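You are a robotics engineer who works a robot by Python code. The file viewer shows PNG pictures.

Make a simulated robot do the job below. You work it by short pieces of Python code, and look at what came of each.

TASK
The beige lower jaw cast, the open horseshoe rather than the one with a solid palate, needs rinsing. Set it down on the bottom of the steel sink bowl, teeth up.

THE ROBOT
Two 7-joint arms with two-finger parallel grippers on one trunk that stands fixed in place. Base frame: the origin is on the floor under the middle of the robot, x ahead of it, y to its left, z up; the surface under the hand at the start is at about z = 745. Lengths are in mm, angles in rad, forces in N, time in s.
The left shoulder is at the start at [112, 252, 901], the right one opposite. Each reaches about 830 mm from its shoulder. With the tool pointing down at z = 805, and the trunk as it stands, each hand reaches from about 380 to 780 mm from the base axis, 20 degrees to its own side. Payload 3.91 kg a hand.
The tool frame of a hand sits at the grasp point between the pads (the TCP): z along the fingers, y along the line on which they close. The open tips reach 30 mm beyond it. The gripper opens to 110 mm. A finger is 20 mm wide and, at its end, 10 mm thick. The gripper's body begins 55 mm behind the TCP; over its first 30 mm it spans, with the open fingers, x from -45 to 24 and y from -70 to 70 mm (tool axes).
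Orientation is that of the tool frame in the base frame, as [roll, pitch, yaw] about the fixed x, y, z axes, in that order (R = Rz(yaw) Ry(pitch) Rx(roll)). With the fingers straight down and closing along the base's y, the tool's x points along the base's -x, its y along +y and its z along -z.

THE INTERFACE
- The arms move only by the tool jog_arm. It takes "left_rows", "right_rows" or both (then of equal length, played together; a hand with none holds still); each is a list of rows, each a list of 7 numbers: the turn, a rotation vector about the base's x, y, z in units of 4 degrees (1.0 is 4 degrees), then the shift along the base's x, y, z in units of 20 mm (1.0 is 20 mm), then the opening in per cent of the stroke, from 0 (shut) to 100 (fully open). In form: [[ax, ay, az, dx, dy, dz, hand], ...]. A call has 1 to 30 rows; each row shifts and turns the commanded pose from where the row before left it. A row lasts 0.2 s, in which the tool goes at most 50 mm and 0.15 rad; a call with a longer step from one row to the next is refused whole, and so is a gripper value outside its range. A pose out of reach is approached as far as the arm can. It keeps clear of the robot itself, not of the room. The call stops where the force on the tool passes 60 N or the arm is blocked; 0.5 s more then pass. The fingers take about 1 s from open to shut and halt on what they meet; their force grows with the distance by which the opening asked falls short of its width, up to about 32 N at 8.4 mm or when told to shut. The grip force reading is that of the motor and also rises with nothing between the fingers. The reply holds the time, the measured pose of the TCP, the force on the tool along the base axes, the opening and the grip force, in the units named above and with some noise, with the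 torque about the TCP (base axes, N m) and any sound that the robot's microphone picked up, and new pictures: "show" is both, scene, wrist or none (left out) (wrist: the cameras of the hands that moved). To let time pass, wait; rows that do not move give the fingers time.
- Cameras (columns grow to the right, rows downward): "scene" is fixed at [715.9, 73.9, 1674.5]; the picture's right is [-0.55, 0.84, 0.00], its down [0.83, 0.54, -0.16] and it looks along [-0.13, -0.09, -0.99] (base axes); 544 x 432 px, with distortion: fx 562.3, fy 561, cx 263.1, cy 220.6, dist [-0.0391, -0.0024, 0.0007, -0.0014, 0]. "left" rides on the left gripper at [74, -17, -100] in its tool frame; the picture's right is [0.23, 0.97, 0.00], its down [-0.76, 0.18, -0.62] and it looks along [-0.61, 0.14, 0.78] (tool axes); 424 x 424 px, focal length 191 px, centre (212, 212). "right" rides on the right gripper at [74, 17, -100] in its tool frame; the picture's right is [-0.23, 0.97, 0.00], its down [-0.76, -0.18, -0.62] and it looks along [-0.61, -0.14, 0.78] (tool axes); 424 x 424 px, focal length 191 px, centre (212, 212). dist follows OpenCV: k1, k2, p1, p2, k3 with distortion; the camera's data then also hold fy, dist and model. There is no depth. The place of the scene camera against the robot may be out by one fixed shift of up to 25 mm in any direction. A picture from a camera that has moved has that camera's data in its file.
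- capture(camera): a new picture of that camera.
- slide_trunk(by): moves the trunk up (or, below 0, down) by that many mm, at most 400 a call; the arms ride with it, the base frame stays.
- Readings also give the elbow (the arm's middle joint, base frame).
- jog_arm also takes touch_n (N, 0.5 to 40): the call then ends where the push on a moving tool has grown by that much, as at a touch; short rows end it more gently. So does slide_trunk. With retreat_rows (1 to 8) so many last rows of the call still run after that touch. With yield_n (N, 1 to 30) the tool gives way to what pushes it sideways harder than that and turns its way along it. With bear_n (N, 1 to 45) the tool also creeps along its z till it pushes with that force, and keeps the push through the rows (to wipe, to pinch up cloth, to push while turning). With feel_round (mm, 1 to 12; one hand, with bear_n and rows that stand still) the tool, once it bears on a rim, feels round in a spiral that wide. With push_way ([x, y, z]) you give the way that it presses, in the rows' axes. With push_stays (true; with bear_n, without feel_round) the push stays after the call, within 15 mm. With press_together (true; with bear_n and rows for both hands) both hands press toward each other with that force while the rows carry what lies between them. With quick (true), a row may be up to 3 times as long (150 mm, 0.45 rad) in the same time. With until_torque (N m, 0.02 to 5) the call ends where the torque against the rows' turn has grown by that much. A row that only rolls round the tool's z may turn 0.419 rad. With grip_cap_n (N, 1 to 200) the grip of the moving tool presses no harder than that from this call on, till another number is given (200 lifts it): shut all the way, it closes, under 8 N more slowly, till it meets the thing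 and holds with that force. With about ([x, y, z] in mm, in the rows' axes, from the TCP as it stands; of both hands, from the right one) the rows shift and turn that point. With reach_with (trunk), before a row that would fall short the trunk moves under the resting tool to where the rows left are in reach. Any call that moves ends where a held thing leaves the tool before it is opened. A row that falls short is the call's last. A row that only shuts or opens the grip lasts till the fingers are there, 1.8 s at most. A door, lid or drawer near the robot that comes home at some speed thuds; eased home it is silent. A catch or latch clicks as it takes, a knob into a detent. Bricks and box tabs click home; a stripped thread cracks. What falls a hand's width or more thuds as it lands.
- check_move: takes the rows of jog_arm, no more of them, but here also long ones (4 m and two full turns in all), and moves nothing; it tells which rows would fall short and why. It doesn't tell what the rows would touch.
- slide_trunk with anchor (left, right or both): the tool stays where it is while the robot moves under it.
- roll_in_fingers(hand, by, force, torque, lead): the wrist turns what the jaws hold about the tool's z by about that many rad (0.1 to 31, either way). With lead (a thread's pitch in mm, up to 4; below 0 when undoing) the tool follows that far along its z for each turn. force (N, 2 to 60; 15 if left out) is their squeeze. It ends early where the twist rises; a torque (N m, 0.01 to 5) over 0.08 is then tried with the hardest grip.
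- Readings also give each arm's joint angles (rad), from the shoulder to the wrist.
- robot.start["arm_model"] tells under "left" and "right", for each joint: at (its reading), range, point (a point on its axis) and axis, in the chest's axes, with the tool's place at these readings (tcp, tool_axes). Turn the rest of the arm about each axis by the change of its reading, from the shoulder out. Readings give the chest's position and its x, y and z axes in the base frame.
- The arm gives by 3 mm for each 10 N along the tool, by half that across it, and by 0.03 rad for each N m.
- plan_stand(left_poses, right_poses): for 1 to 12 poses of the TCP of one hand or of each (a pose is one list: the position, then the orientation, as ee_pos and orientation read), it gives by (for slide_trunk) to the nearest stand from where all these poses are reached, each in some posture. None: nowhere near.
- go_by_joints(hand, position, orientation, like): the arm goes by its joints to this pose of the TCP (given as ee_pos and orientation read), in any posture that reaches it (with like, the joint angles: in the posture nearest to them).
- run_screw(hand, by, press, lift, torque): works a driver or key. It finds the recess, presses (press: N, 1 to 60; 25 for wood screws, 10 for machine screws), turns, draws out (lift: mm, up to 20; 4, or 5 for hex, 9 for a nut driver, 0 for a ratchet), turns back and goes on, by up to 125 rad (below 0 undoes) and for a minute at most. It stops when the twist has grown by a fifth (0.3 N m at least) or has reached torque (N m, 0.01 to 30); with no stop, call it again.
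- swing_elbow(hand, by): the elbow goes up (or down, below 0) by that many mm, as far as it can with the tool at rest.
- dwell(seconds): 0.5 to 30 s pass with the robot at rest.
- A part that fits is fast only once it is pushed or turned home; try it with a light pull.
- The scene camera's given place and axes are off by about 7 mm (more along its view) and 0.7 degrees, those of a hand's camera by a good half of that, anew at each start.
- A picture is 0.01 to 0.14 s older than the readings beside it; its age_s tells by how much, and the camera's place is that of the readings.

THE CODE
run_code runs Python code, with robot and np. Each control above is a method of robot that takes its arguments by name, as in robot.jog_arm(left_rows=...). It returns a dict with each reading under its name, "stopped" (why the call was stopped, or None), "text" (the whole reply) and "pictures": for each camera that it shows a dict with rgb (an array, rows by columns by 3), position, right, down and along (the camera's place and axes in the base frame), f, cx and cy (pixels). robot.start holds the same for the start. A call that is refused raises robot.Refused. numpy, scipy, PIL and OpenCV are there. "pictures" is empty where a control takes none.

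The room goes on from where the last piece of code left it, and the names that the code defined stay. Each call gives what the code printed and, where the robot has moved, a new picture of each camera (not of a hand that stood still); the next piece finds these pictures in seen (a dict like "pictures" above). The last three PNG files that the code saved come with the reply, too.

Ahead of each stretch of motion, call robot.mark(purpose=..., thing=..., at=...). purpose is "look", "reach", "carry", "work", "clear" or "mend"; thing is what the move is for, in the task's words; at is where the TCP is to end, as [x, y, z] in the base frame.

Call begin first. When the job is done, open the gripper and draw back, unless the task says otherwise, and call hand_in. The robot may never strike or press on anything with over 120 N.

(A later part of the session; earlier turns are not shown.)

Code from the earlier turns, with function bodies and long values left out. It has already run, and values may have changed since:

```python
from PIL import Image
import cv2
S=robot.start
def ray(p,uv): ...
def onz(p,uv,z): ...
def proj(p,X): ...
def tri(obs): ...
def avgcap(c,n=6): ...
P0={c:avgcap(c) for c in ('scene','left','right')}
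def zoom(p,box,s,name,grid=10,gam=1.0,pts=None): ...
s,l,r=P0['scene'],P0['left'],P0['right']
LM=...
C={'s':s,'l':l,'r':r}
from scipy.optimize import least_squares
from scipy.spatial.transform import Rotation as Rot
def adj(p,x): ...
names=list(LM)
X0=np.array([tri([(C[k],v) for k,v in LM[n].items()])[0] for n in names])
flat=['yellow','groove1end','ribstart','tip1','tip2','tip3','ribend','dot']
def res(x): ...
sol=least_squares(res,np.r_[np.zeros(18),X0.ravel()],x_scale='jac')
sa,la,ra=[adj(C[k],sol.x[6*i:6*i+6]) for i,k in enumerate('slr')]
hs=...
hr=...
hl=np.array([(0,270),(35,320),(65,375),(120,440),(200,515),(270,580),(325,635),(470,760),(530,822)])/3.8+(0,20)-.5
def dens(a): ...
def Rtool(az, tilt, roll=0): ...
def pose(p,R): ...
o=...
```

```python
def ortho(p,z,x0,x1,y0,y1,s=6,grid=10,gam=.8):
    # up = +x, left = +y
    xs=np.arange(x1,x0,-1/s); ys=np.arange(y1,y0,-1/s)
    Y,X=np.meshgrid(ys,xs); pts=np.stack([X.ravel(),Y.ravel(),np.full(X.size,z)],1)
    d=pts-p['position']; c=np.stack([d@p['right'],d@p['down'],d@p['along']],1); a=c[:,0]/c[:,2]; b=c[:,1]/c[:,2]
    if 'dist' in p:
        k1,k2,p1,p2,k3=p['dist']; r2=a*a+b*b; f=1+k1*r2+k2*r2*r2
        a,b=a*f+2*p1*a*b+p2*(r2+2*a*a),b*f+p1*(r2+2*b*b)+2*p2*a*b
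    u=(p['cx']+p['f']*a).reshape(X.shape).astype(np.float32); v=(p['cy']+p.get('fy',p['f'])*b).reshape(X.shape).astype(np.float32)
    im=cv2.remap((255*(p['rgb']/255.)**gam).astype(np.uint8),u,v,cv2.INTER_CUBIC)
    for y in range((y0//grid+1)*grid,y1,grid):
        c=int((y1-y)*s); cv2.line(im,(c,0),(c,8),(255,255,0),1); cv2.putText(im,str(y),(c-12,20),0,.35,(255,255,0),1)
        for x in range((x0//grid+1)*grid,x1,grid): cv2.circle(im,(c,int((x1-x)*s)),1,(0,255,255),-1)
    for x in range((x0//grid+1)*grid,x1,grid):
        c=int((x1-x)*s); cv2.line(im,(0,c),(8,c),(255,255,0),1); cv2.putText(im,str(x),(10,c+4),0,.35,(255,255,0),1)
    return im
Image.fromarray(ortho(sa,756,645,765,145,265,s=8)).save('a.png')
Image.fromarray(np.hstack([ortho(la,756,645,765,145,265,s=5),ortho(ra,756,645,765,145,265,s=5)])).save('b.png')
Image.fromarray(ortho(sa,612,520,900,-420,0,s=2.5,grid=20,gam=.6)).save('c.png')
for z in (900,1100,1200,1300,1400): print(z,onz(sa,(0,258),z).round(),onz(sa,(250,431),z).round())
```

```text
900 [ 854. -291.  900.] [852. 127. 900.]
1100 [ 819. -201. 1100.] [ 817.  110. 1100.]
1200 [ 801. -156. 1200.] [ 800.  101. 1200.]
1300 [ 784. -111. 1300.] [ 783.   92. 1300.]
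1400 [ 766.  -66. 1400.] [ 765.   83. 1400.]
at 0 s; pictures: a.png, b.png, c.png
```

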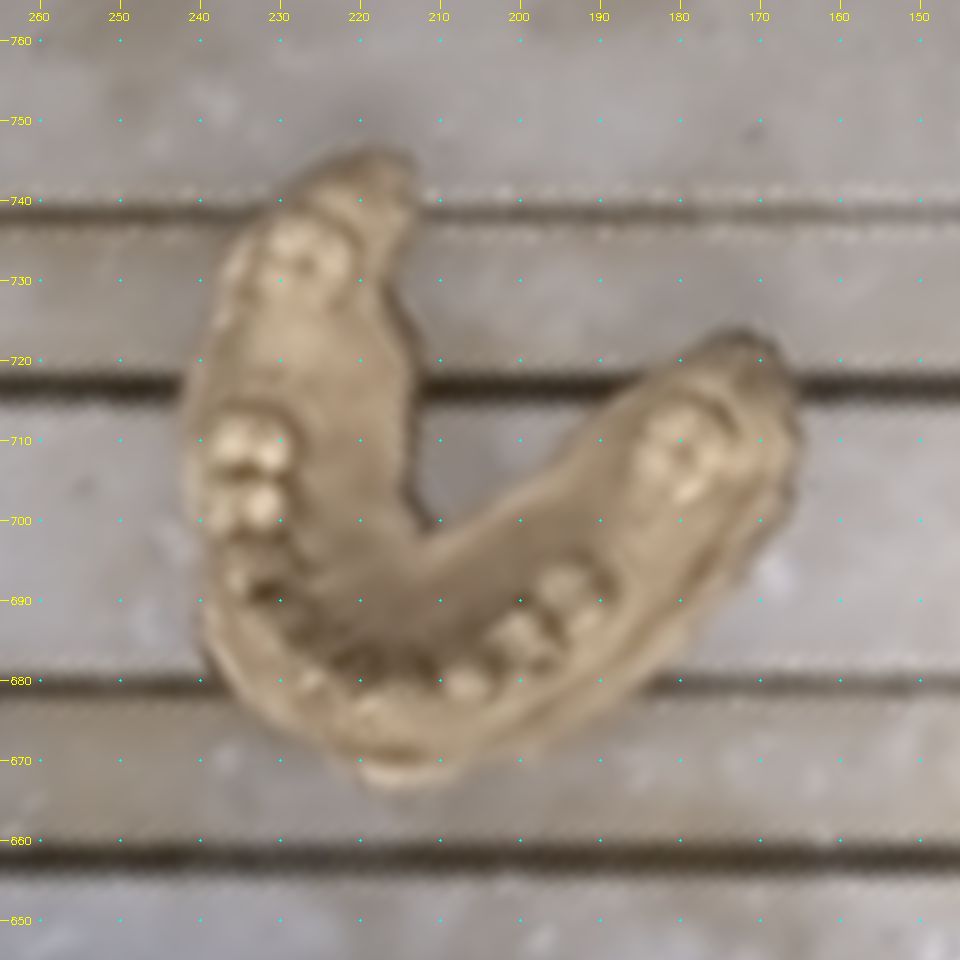

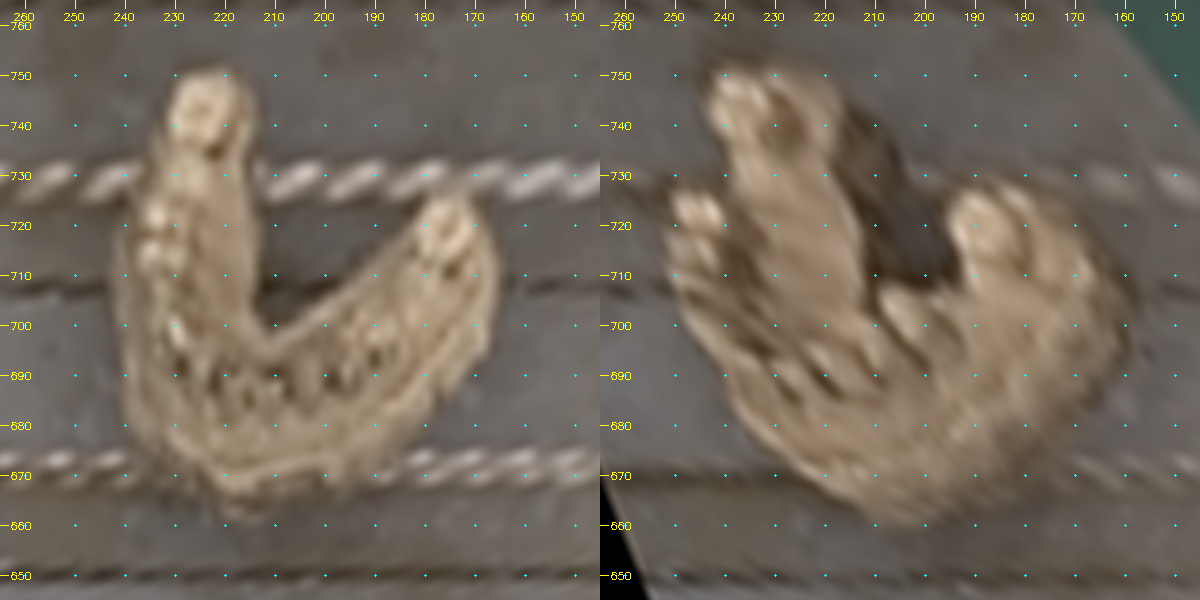

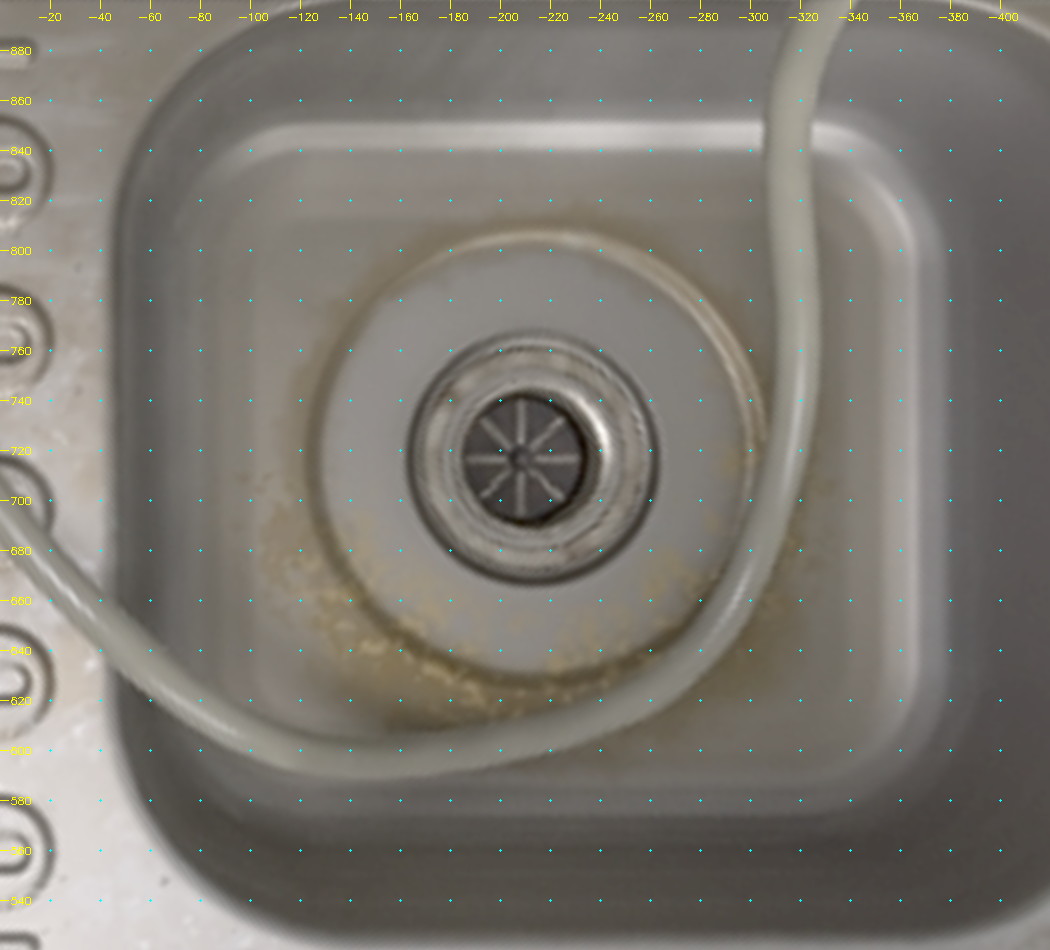

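```python
def Rof(st,h): return Rot.from_euler('xyz',st[h+'_orientation']).as_matrix()
def row(p0,R0,p1,R1,g):
    return [float(v) for v in np.r_[np.degrees(Rot.from_matrix(R1@R0.T).as_rotvec())/4,(np.array(p1,float)-np.array(p0,float))/20,g]]
def chk(h,wps,st):
    p,R=np.array(st[h+'_ee_pos']),Rof(st,h); rows=[]
    for p1,R1 in wps: rows.append(row(p,R,p1,R1,60)); p,R=p1,R1
    return robot.check_move(**{h+'_rows':rows})
print(chk('left',[((705,205,770),Rtool(0,0))],S))
for t in (20,30,35,40,50):
    print('R cast',t,chk('right',[((700,185,775),Rtool(36,t))],S)['text'])
for t in (0,10,20,30,40):
    print('R sink',t,chk('right',[((780,-140,640),Rtool(10,t))],S)['text'])
for t in (20,30,40):
    print('L sink',t,chk('left',[((730,-130,640),Rtool(-32,t))],S)['text'])
```

```text
{'stopped': None, 'text': 'every row is in reach', 'every row is in reach': '', 'pictures': {}}
R cast 20 right hand would fall short: row 1 (row 1: the arm would meet the robot's body; short by 112.0 mm and 0.157 rad; no clear posture reaches the last pose from here; it does with the tool turned by [0.314, -0.419, 0.0] rad about the base axes; with reach_with the robot looks for a place from which the rows are in reach)
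R cast 30 right hand would fall short: row 1 (row 1: the arm would meet the robot's body; short by 70.0 mm and 0.122 rad; no clear posture reaches the last pose from here; it does with the tool turned by [0.471, -0.105, 0.192] rad about the base axes; with reach_with the robot looks for a place from which the rows are in reach)
R cast 35 right hand would fall short: row 1 (row 1: the arm would meet the robot's body; short by 47.0 mm and 0.087 rad; no clear posture reaches the last pose from here; it does with the tool turned by [0.157, -0.209, 0.0] rad about the base axes; with reach_with the robot looks for a place from which the rows are in reach)
R cast 40 right hand would fall short: row 1 (row 1: the arm would meet the robot's body; short by 23.0 mm and 0.052 rad; no clear posture reaches the last pose from here; it does with the tool turned by [0.227, -0.07, 0.122] rad about the base axes; with reach_with the robot looks for a place from which the rows are in reach)
R cast 50 every row is in reach
R sink 0 right hand would fall short: row 1 (row 1: joint 7 at its end (1 is at the shoulder); short by 56.0 mm and 0.017 rad; the last pose is in reach with the trunk moved by -150.0 mm; with reach_with the robot looks for a place from which the rows are in reach)
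R sink 10 right hand would fall short: row 1 (row 1: joint 7 at its end (1 is at the shoulder); short by 7.0 mm and 0.0 rad; the last pose is in reach with the trunk moved by -50.0 mm; with reach_with the robot looks for a place from which the rows are in reach)
R sink 20 every row is in reach
R sink 30 every row is in reach
R sink 40 every row is in reach
L sink 20 left hand would fall short: row 1 (row 1: the arm would meet the robot's body; short by 63.0 mm and 0.07 rad; no clear posture reaches the last pose from here; it does with the tool turned by [-0.279, -0.436, 0.0] rad about the base axes; with reach_with the robot looks for a place from which the rows are in reach)
L sink 30 left hand would fall short: row 1 (row 1: the arm would meet the robot's body; short by 15.0 mm and 0.017 rad; the last pose is in reach with the trunk moved by -50.0 mm; with reach_with the robot looks for a place from which the rows are in reach)
L sink 40 every row is in reach
at 0 s; pictures: scene
```

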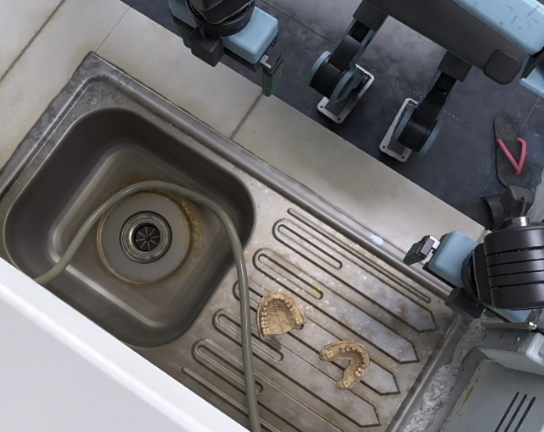

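```python
def grasp_tcp(c,az,t,h0=3,u=1.5):
    # c: point on the surface under the grip's middle; lowest finger corner h0 above it, u ahead of it
    R=Rtool(az,t,180); hd=np.array([np.cos(np.radians(az)),np.sin(np.radians(az)),0])
    return np.array(c,float)+hd*u+[0,0,h0]-R@np.array([-10,0,30.]),R
for az in (15,25,33,40):
  for t in (40,44,48,52):
    g,R=grasp_tcp((700,203,744),az,t)
    mid=((590,-20,940),Rtool(az,t/2,0)@Rot.from_euler('z',90,degrees=True).as_matrix())
    print(az,t,g.round(),chk('right',[mid,(g+[-15,-15,45],R),(g,R)],S)['text'][:330])
zoom(P0['scene'],(390,160,544,360),5.5,'a.png',gam=.7)
zoom(P0['scene'],(150,0,300,110),7,'b.png',gam=.7)
Image.fromarray(ortho(sa,765,600,780,0,270,s=4,grid=20)).save('c.png')
```

```text
15 40 [690. 200. 776.] right hand would fall short: row 2, 3 (row 2: the arm would meet the robot's body; short by 46.0 mm and 0.279 rad; no clear posture reaches the last pose from here; it does with the tool turned by [0.367, -0.279, 0.244] rad about the base axes; with reach_with the robot looks for a place from which the rows are in reach)
15 44 [688. 200. 776.] right hand would fall short: row 2, 3 (row 2: the arm would meet the robot's body; short by 34.0 mm and 0.209 rad; no clear posture reaches the last pose from here; it does with the tool turned by [0.175, -0.14, 0.122] rad about the base axes; with reach_with the robot looks for a place from which the rows are in reach)
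15 48 [686. 199. 775.] right hand would fall short: row 2, 3 (row 2: the arm would meet the robot's body; short by 23.0 mm and 0.157 rad; no clear posture reaches the last pose from here; it does with the tool turned by [0.175, -0.14, 0.14] rad about the base axes; with reach_with the robot looks for a place from which the rows are in reach)
15 52 [685. 199. 773.] right hand would fall short: row 2, 3 (row 2: the arm would meet the robot's body; short by 16.0 mm and 0.105 rad; no clear posture reaches the last pose from here; it does with the tool turned by [0.157, 0.035, 0.209] rad about the base axes; with reach_with the robot looks for a place from which the rows are in reach)
25 40 [691. 199. 776.] right hand would fall short: row 2, 3 (row 2: the arm would meet the robot's body; short by 27.0 mm and 0.157 rad; no clear posture reaches the last pose from here; it does with the tool turned by [0.209, -0.105, 0.122] rad about the base axes; with reach_with the robot looks for a place from which the rows are in reach)
25 44 [689. 198. 776.] right hand would fall short: row 2, 3 (row 2: the arm would meet the robot's body; short by 15.0 mm and 0.087 rad; no clear posture reaches the last pose from here; it does with the tool turned by [0.175, 0.087, 0.175] rad about the base axes; with reach_with the robot looks for a place from which the rows are in reach)
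25 48 [687. 197. 775.] right hand would fall short: row 3 (row 3: the arm would meet the robot's body; short by 32.0 mm and 0.0 rad; no clear posture reaches the last pose from here; it does with the tool turned by [0.157, 0.07, 0.192] rad about the base axes; with reach_with the robot looks for a place from which the rows are in reach)
25 52 [686. 196. 773.] every row is in reach
33 40 [692. 197. 776.] right hand would fall short: row 2, 3 (row 2: the arm would meet the robot's body; short by 13.0 mm and 0.087 rad; no clear posture reaches the last pose from here; it does with the tool turned by [0.227, -0.07, 0.122] rad about the base axes; with reach_with the robot looks for a place from which the rows are in reach)
33 44 [690. 196. 776.] right hand would fall short: row 3 (row 3: the arm would meet the robot's body; short by 34.0 mm and 0.0 rad; no clear posture reaches the last pose from here; it does with the tool turned by [0.209, -0.087, 0.122] rad about the base axes; with reach_with the robot looks for a place from which the rows are in reach)
33 48 [688. 195. 775.] every row is in reach
33 52 [687. 194. 773.] every row is in reach
40 40 [692. 196. 776.] right hand would fall short: row 3 (row 3: the arm would meet the robot's body; short by 32.0 mm and 0.017 rad; no clear posture reaches the last pose from here; it does with the tool turned by [0.227, -0.052, 0.122] rad about the base axes; with reach_with the robot looks for a place from which the rows are in reach)
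40 44 [691. 195. 776.] right hand would fall short: row 3 (row 3: the arm would meet the robot's body; short by 9.0 mm and 0.0 rad; another posture of the arm reaches the last pose; with reach_with the robot looks for a place from which the rows are in reach)
40 48 [689. 194. 775.] every row is in reach
40 52 [688. 193. 773.] every row is in reach
at 0 s; pictures: scene, a.png, b.png, c.png
```

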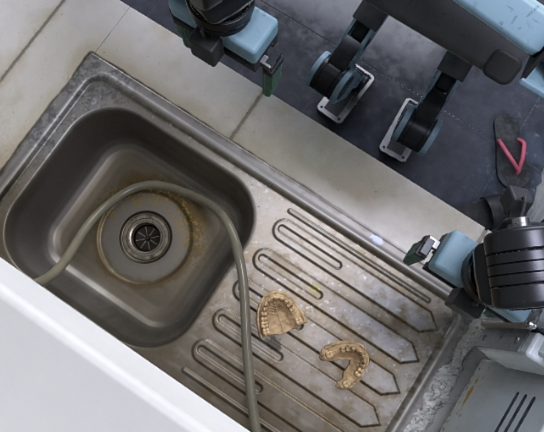

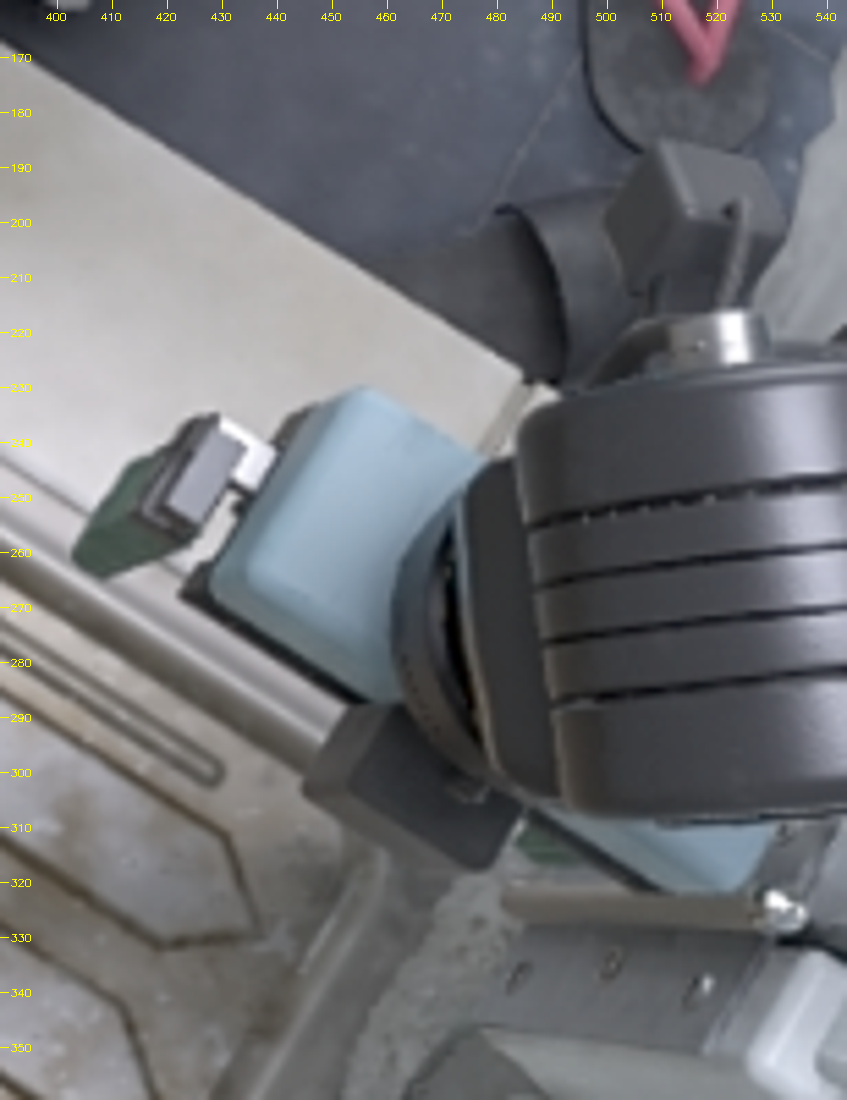

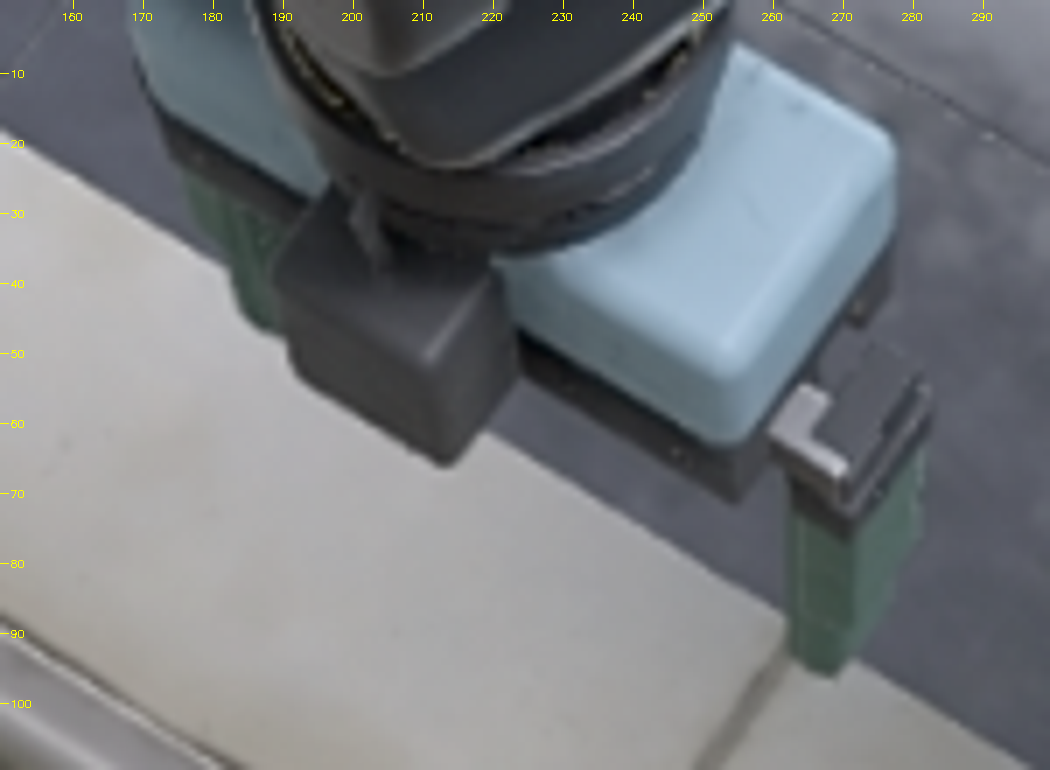

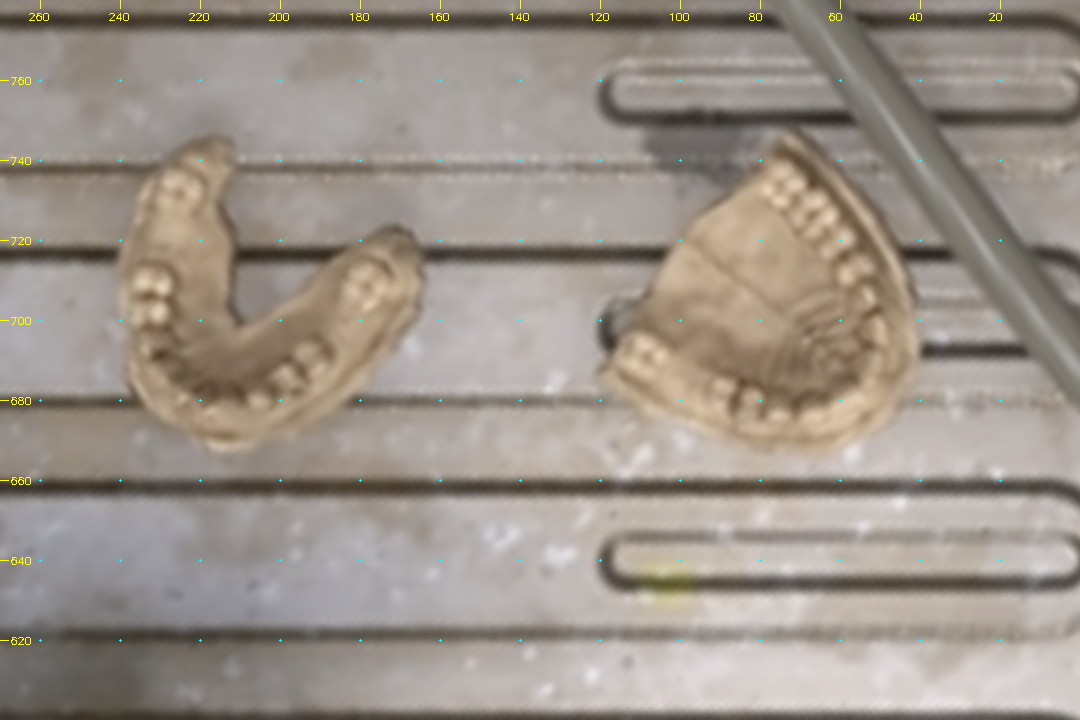

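```python
from scipy.spatial import cKDTree
print('other cast tooth',tri([(sa,(298,319.5)),(ra,(345,187))]))
print('premolars',tri([(sa,(357.5,372.5)),(la,(190.5,208.3)),(ra,(403.3,184.3))]))
def boxpts(lo,hi,st=6):
    g=np.meshgrid(*[np.linspace(a,b,max(2,int((b-a)/st)+1)) for a,b in zip(lo,hi)]); return np.stack([x.ravel() for x in g],1)
def handpts(w,side):
    cy=17 if side=='right' else -17
    cyl=boxpts((-38,-38,-160),(38,38,-100));cyl=cyl[np.hypot(cyl[:,0],cyl[:,1])<=38]
    sp=boxpts((-52,-52,-52),(52,52,52),8);sp=sp[np.linalg.norm(sp,axis=1)<=52]+[0,0,-190]
    return np.vstack([boxpts((-10,w/2,0),(10,w/2+10,30),4),boxpts((-10,-w/2-10,0),(10,-w/2,30),4),boxpts((-13,w/2,-65),(13,w/2+15,0)),boxpts((-13,-w/2-15,-65),(13,-w/2,0)),boxpts((-26,-60,-100),(26,60,-55)),boxpts((-48,-17,-115),(-24,17,-65)),boxpts((30,cy-18,-130),(100,cy+18,-88)),cyl,sp])
HL=handpts(110,'left')@Rof(S,'left').T+S['left_ee_pos']; TL=cKDTree(HL)
oc=np.array([(747,73),(725,92),(704,108),(687,120),(676,105),(667,70),(675,50),(695,39),(720,48)],np.float32)
oo=boxpts((660,30,745),(750,125,776),3); oo=oo[[cv2.pointPolygonTest(oc,(float(a),float(b)),False)>=0 for a,b,_ in oo]]; TO=cKDTree(oo)
cc=np.array([(746,218),(744,224),(738,232),(730,237),(715,242),(700,241),(685,240),(677,235),(672,225),(667,217),(668,210),(671,198),(678,185),(688,177),(700,167),(712,165),(720,168),(724,172),(720,180),(713,188),(704,198),(698,211),(705,214),(720,213),(730,217),(742,213)],np.float32)
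co=boxpts((660,160,745),(750,245,772),3); co=co[[cv2.pointPolygonTest(cc,(float(a),float(b)),False)>=0 for a,b,_ in co]]; TC=cKDTree(co); print('com',co.mean(0))
AM=S['arm_model']['right']
def fk(q,st=S):
    Rc=np.array(st['chest axes']).T; pc=np.array(st['chest position'])
    R=np.eye(3);t=np.zeros(3);pts=[];ax=[]
    for i in range(7):
        a=np.array(AM['axis'][i]);a=a/np.linalg.norm(a);p=np.array(AM['point'][i])
        pts.append(pc+Rc@(R@p+t));ax.append(Rc@R@a)
        Ri=Rot.from_rotvec(a*(q[i]-AM['at'][i])).as_matrix(); t=t+R@(p-Ri@p);R=R@Ri
    return pc+Rc@(R@np.array(AM['tcp'])+t),Rc@R@np.array(AM['tool_axes']).T,np.array(pts),np.array(ax)
def ik(q,p,R,st=S):
    q=np.array(q,float)
    for i in range(30):
        p0,R0,pts,ax=fk(q,st); e=np.r_[(p-p0)/300,Rot.from_matrix(R@R0.T).as_rotvec()]
        J=np.vstack([np.cross(ax,p0-pts).T/300,ax.T]); q+=J.T@np.linalg.solve(J@J.T+1e-4*np.eye(6),e)*.7
    return q
print(fk(S['right_joint angles'])[:2])
ease=lambda t:t*t*(3-2*t)
def trap(n,a=0.25):
    t=(np.arange(n)+.5)/n; v=np.minimum(1,np.minimum(t,1-t)/a); v=np.sin(v*np.pi/2); return np.cumsum(v)/v.sum()
def bez(cp,t):
    cp=[np.array(c,float) for c in cp]
    while len(cp)>1: cp=[(1-t)*a+t*b for a,b in zip(cp[:-1],cp[1:])]
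    return cp[0]
def slerp(R0,R1,t): return Rot.from_rotvec(t*Rot.from_matrix(R1@R0.T).as_rotvec()).as_matrix()@R0
def torows(p,R,path,gs):
    rows=[]
    for (p1,R1),g in zip(path,np.broadcast_to(gs,len(path))): rows.append(row(p,R,p1,R1,g)); p,R=p1,R1
    return rows
G,RG=grasp_tcp((700,202.5,744),33,48)
p0=np.array(S['right_ee_pos']);R0=Rof(S,'right')
PRE=G+[-14,-22,45]
path=[(bez([p0,(560,-110,950),(650,30,840),PRE],t),slerp(R0,RG,t)) for t in trap(24)]
rows=torows(p0,R0,path,100)
print(np.max(np.linalg.norm(np.array(rows)[:,:3],axis=1))*4,np.max(np.linalg.norm(np.array(rows)[:,3:6],axis=1))*20)
HR=handpts(110,'right');q=S['right_joint angles']
for p,R in path+[(PRE+(G-PRE)*t,RG) for t in (.25,.5,.75,1)]:
    H=HR@R.T+p;q=ik(q,p,R);pts=fk(q)[2]
    print(p.round(),'left',TL.query(H)[0].min().round(),'other',TO.query(H)[0].min().round(),'cast',TC.query(H)[0].min().round(),'zmin',H[:,2].min().round(),'elb',pts[3].round(),q.round(2))
print(robot.check_move(right_rows=rows+[row(PRE,RG,G,RG,100)])['text'])
```

```text
other cast tooth (array([690.4, 108.2, 767.3]), [0.7, 0.7])
premolars (array([709.6, 229.6, 774.3]), [1.3, 3.4, 2.6])
com [700.78333333 209.24603175 758.5       ]
(array([ 475.45955126, -149.55518111, 1030.95660137]), array([[-9.99954023e-01,  3.23573088e-04, -1.34715103e-05],
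       [ 3.50844241e-04,  9.99999138e-01, -1.37101602e-03],
       [ 1.29604994e-05, -1.31102528e-03, -9.99953105e-01]]))
7.622933013893249 24.263077461448056
[ 477. -149. 1030.] left 249.0 other 322.0 cast 401.0 zmin 1000.0 elb [ 358. -395. 1075.] [ 2.89  0.53 -1.4   1.56 -1.    2.   -1.92]
[ 482. -147. 1026.] left 246.0 other 314.0 cast 393.0 zmin 994.0 elb [ 359. -395. 1072.] [ 2.88  0.53 -1.41  1.56 -1.    1.98 -1.88]
[ 490. -142. 1018.] left 242.0 other 301.0 cast 381.0 zmin 984.0 elb [ 362. -396. 1068.] [ 2.87  0.54 -1.42  1.55 -1.    1.94 -1.82]
[ 500. -135. 1007.] left 233.0 other 284.0 cast 365.0 zmin 971.0 elb [ 365. -397. 1062.] [ 2.84  0.54 -1.44  1.54 -1.    1.89 -1.74]
[ 512. -127.  995.] left 223.0 other 265.0 cast 346.0 zmin 956.0 elb [ 370. -397. 1055.] [ 2.82  0.54 -1.45  1.54 -1.01  1.82 -1.65]
[ 525. -116.  982.] left 215.0 other 244.0 cast 326.0 zmin 939.0 elb [ 374. -396. 1048.] [ 2.79  0.54 -1.47  1.53 -1.02  1.74 -1.55]
[ 538. -104.  968.] left 206.0 other 223.0 cast 306.0 zmin 924.0 elb [ 379. -395. 1041.] [ 2.77  0.53 -1.49  1.53 -1.03  1.66 -1.45]
[550. -91. 955.] left 199.0 other 203.0 cast 286.0 zmin 908.0 elb [ 384. -392. 1034.] [ 2.74  0.53 -1.5   1.53 -1.05  1.58 -1.34]
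[563. -76. 941.] left 184.0 other 183.0 cast 265.0 zmin 893.0 elb [ 389. -389. 1027.] [ 2.71  0.51 -1.52  1.53 -1.07  1.49 -1.22]
[575. -61. 928.] left 168.0 other 164.0 cast 244.0 zmin 879.0 elb [ 394. -385. 1021.] [ 2.69  0.5  -1.54  1.53 -1.09  1.4  -1.1 ]
[586. -44. 915.] left 154.0 other 146.0 cast 225.0 zmin 865.0 elb [ 399. -379. 1015.] [ 2.67  0.48 -1.56  1.53 -1.13  1.31 -0.98]
[597. -27. 903.] left 142.0 other 128.0 cast 206.0 zmin 853.0 elb [ 404. -371. 1010.] [ 2.65  0.46 -1.59  1.53 -1.16  1.22 -0.84]
[608.  -9. 891.] left 131.0 other 110.0 cast 188.0 zmin 841.0 elb [ 409. -362. 1007.] [ 2.64  0.43 -1.61  1.52 -1.21  1.12 -0.7 ]
[618.  10. 879.] left 117.0 other 94.0 cast 171.0 zmin 830.0 elb [ 413. -351. 1004.] [ 2.63  0.39 -1.65  1.52 -1.26  1.04 -0.54]
[628.  29. 868.] left 104.0 other 79.0 cast 153.0 zmin 821.0 elb [ 418. -338. 1003.] [ 2.62  0.35 -1.68  1.51 -1.32  0.95 -0.37]
[637.  49. 858.] left 95.0 other 67.0 cast 135.0 zmin 813.0 elb [ 422. -322. 1002.] [ 2.62  0.3  -1.72  1.49 -1.39  0.88 -0.18]
[645.  70. 849.] left 91.0 other 56.0 cast 112.0 zmin 806.0 elb [ 426. -303. 1003.] [ 2.63  0.24 -1.76  1.46 -1.47  0.81  0.02]
[653.  90. 841.] left 89.0 other 46.0 cast 85.0 zmin 800.0 elb [ 428. -281. 1004.] [ 2.63  0.18 -1.8   1.43 -1.55  0.77  0.23]
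[660. 111. 834.] left 69.0 other 37.0 cast 62.0 zmin 796.0 elb [ 429. -257. 1004.] [ 2.63  0.1  -1.84  1.38 -1.63  0.74  0.45]
[665. 131. 828.] left 56.0 other 30.0 cast 44.0 zmin 794.0 elb [ 429. -233. 1003.] [ 2.63  0.03 -1.86  1.33 -1.71  0.73  0.64]
[669. 148. 824.] left 53.0 other 27.0 cast 33.0 zmin 792.0 elb [ 428. -212. 1000.] [ 2.62 -0.03 -1.88  1.28 -1.76  0.74  0.8 ]
[672. 162. 821.] left 41.0 other 29.0 cast 26.0 zmin 792.0 elb [ 427. -195.  997.] [ 2.62 -0.09 -1.89  1.23 -1.79  0.76  0.91]
[674. 170. 820.] left 30.0 other 30.0 cast 25.0 zmin 792.0 elb [ 425. -183.  995.] [ 2.61 -0.12 -1.89  1.19 -1.81  0.77  0.97]
[674. 173. 820.] left 26.0 other 30.0 cast 25.0 zmin 792.0 elb [ 425. -180.  994.] [ 2.61 -0.13 -1.89  1.18 -1.82  0.77  0.99]
[678. 178. 808.] left 23.0 other 24.0 cast 17.0 zmin 781.0 elb [ 425. -172.  985.] [ 2.59 -0.15 -1.9   1.14 -1.83  0.76  0.99]
[681. 184. 797.] left 20.0 other 19.0 cast 13.0 zmin 770.0 elb [ 425. -165.  977.] [ 2.56 -0.18 -1.91  1.11 -1.83  0.75  0.98]
[685. 189. 786.] left 20.0 other 16.0 cast 13.0 zmin 758.0 elb [ 425. -157.  967.] [ 2.53 -0.2  -1.92  1.06 -1.84  0.73  0.97]
[688. 195. 775.] left 26.0 other 12.0 cast 16.0 zmin 747.0 elb [ 425. -149.  958.] [ 2.51 -0.23 -1.93  1.02 -1.84  0.72  0.96]
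right hand would fall short: row 25 (row 25: the arm would meet the robot's body; short by 23.0 mm and 0.0 rad; another posture of the arm reaches the last pose; with reach_with the robot looks for a place from which the rows are in reach)
at 0 s; pictures: scene
```

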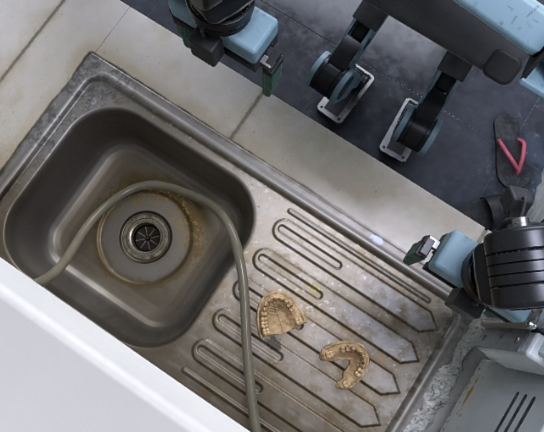

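```python
def mk(az,t,n=24):
    G,RG=grasp_tcp((700,202.5,744),az,t); PRE=G+[-14,-22,45]
    path=[(bez([p0,(560,-110,950),(650,30,840),PRE],u),slerp(R0,RG,u)) for u in trap(n)]
    return G,RG,PRE,path
for az,t in ((30,50),(30,52),(33,48),(33,50),(33,52),(36,48),(36,50),(36,52),(39,48),(39,50)):
    G,RG,PRE,path=mk(az,t)
    full=path+[(PRE+(G-PRE)*u,RG) for u in (.33,.67,1)]+[(G+[0,4*k,0],RG) for k in (1,2,3)]
    H=handpts(104,'right')@RG.T+G
    print(az,t,'other',TO.query(H)[0].min().round(),'left',TL.query(H)[0].min().round(),robot.check_move(right_rows=torows(p0,R0,full,100))['text'][:200])
```

```text
30 50 other 10.0 left 26.0 right hand would fall short: row 27 (row 27: the arm would meet the robot's body; short by 17.0 mm and 0.0 rad; no clear posture reaches the last pose from here; it does with the tool turned by [0.14,
30 52 other 8.0 left 32.0 right hand would fall short: row 28 (row 28: the arm would meet the robot's body; short by 4.0 mm and 0.0 rad; another posture of the arm reaches the last pose; with reach_with the robot looks for a p
33 48 other 13.0 left 26.0 right hand would fall short: row 26 (row 26: the arm would meet the robot's body; short by 7.0 mm and 0.0 rad; no clear posture reaches the last pose from here; it does with the tool turned by [0.14, 
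33 50 other 11.0 left 31.0 right hand would fall short: row 28 (row 28: the arm would meet the robot's body; short by 3.0 mm and 0.0 rad; another posture of the arm reaches the last pose; with reach_with the robot looks for a p
33 52 other 9.0 left 37.0 right hand would fall short: row 30 (row 30: the arm would meet the robot's body; short by 4.0 mm and 0.0 rad; another posture of the arm reaches the last pose; with reach_with the robot looks for a p
36 48 other 14.0 left 30.0 right hand would fall short: row 27 (row 27: the arm would meet the robot's body; short by 16.0 mm and 0.0 rad; another posture of the arm reaches the last pose; with reach_with the robot looks for a 
36 50 other 12.0 left 35.0 right hand would fall short: row 28 (row 28: the arm would meet the robot's body; short by 4.0 mm and 0.0 rad; another posture of the arm reaches the last pose; with reach_with the robot looks for a p
36 52 other 10.0 left 41.0 every row is in reach
39 48 other 16.0 left 36.0 right hand would fall short: row 27 (row 27: the arm would meet the robot's body; short by 7.0 mm and 0.0 rad; another posture of the arm reaches the last pose; with reach_with the robot looks for a p
39 50 other 13.0 left 40.0 right hand would fall short: row 29 (row 29: the arm would meet the robot's body; short by 4.0 mm and 0.0 rad; another posture of the arm reaches the last pose; with reach_with the robot looks for a p
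at 0 s; pictures: scene
```

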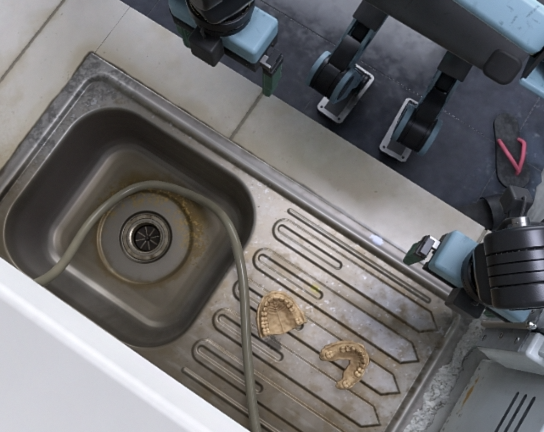

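```python
G,RG,PRE,path=mk(34,52)
rows=torows(p0,R0,path,np.linspace(100,93,len(path)))
print(robot.check_move(right_rows=rows+[row(PRE,RG,G,RG,93)])['text'])
def show(o):
    print({k:o[k] for k in o if k.startswith('right') or k in('stopped','time','chest position','left_ee_pos') or 'sound' in k})
robot.mark(purpose='reach',thing='beige lower jaw cast',at=[float(v) for v in G])
st=robot.jog_arm(right_rows=rows); show(st)
```

```text
every row is in reach
{'stopped': None, 'time': 5.2, 'left_ee_pos': [549.8, 235.9, 983.1], 'right_ee_pos': [671.7, 172.1, 818.7], 'right_orientation': [-3.141, -0.901, 0.593], 'right_wrist_force': [-0.5, 0.0, 0.2], 'right_torque': [0.0, 0.03, 0.01], 'right_opening': 103.9, 'right_grip_force': 0.1, 'right_joint angles': [2.487, -0.072, -1.728, 1.25, -2.068, 0.853, 1.021], 'right_elbow': [438.5, -198.1, 957.6], "right joints allow a turn about the tool's z of": [2.618, -3.142], 'chest position': [95.9, 0.3, 912.6]}
at 5 s; pictures: scene, right
```

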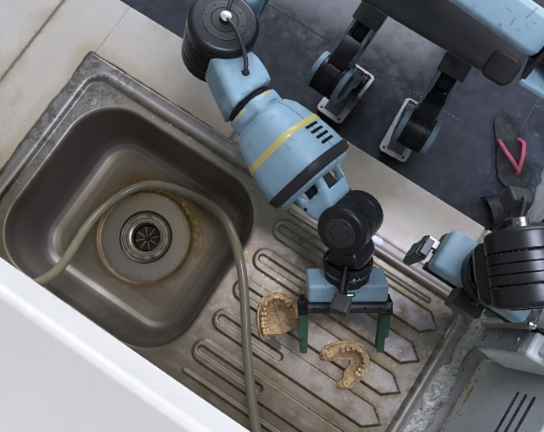

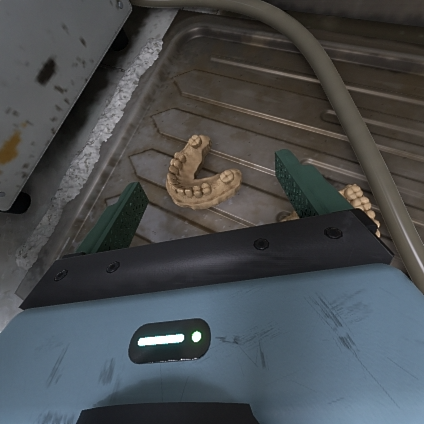

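```python
P1={c:avgcap(c) for c in ('scene','left','right')}
s1,l1,r1=[adj(P1[k],sol.x[6*i:6*i+6]) for i,k in enumerate(('scene','left','right'))]
zoom(P1['right'],(110,40,330,250),5,'a.png',gam=.65)
pts=fk(st['right_joint angles'],st)[2]; print(pts.round())
E,W=pts[3],pts[5]
zoom(P1['scene'],(170,0,450,400),2.8,'b.png',gam=.7,grid=20,pts=proj(s1,[W+(pts[4]-W)/np.linalg.norm(pts[4]-W)*d for d in range(0,320,20)]))
zoom(P1['left'],(0,0,300,270),3.8,'c.png',gam=.8)
```

```text
[[ 111. -182.  899.]
 [ 111. -252.  899.]
 [ 209. -245.  919.]
 [ 435. -198.  959.]
 [ 490. -111.  957.]
 [ 547.   89.  936.]
 [ 583.  113.  902.]]
at 5 s; pictures: a.png, b.png, c.png
```

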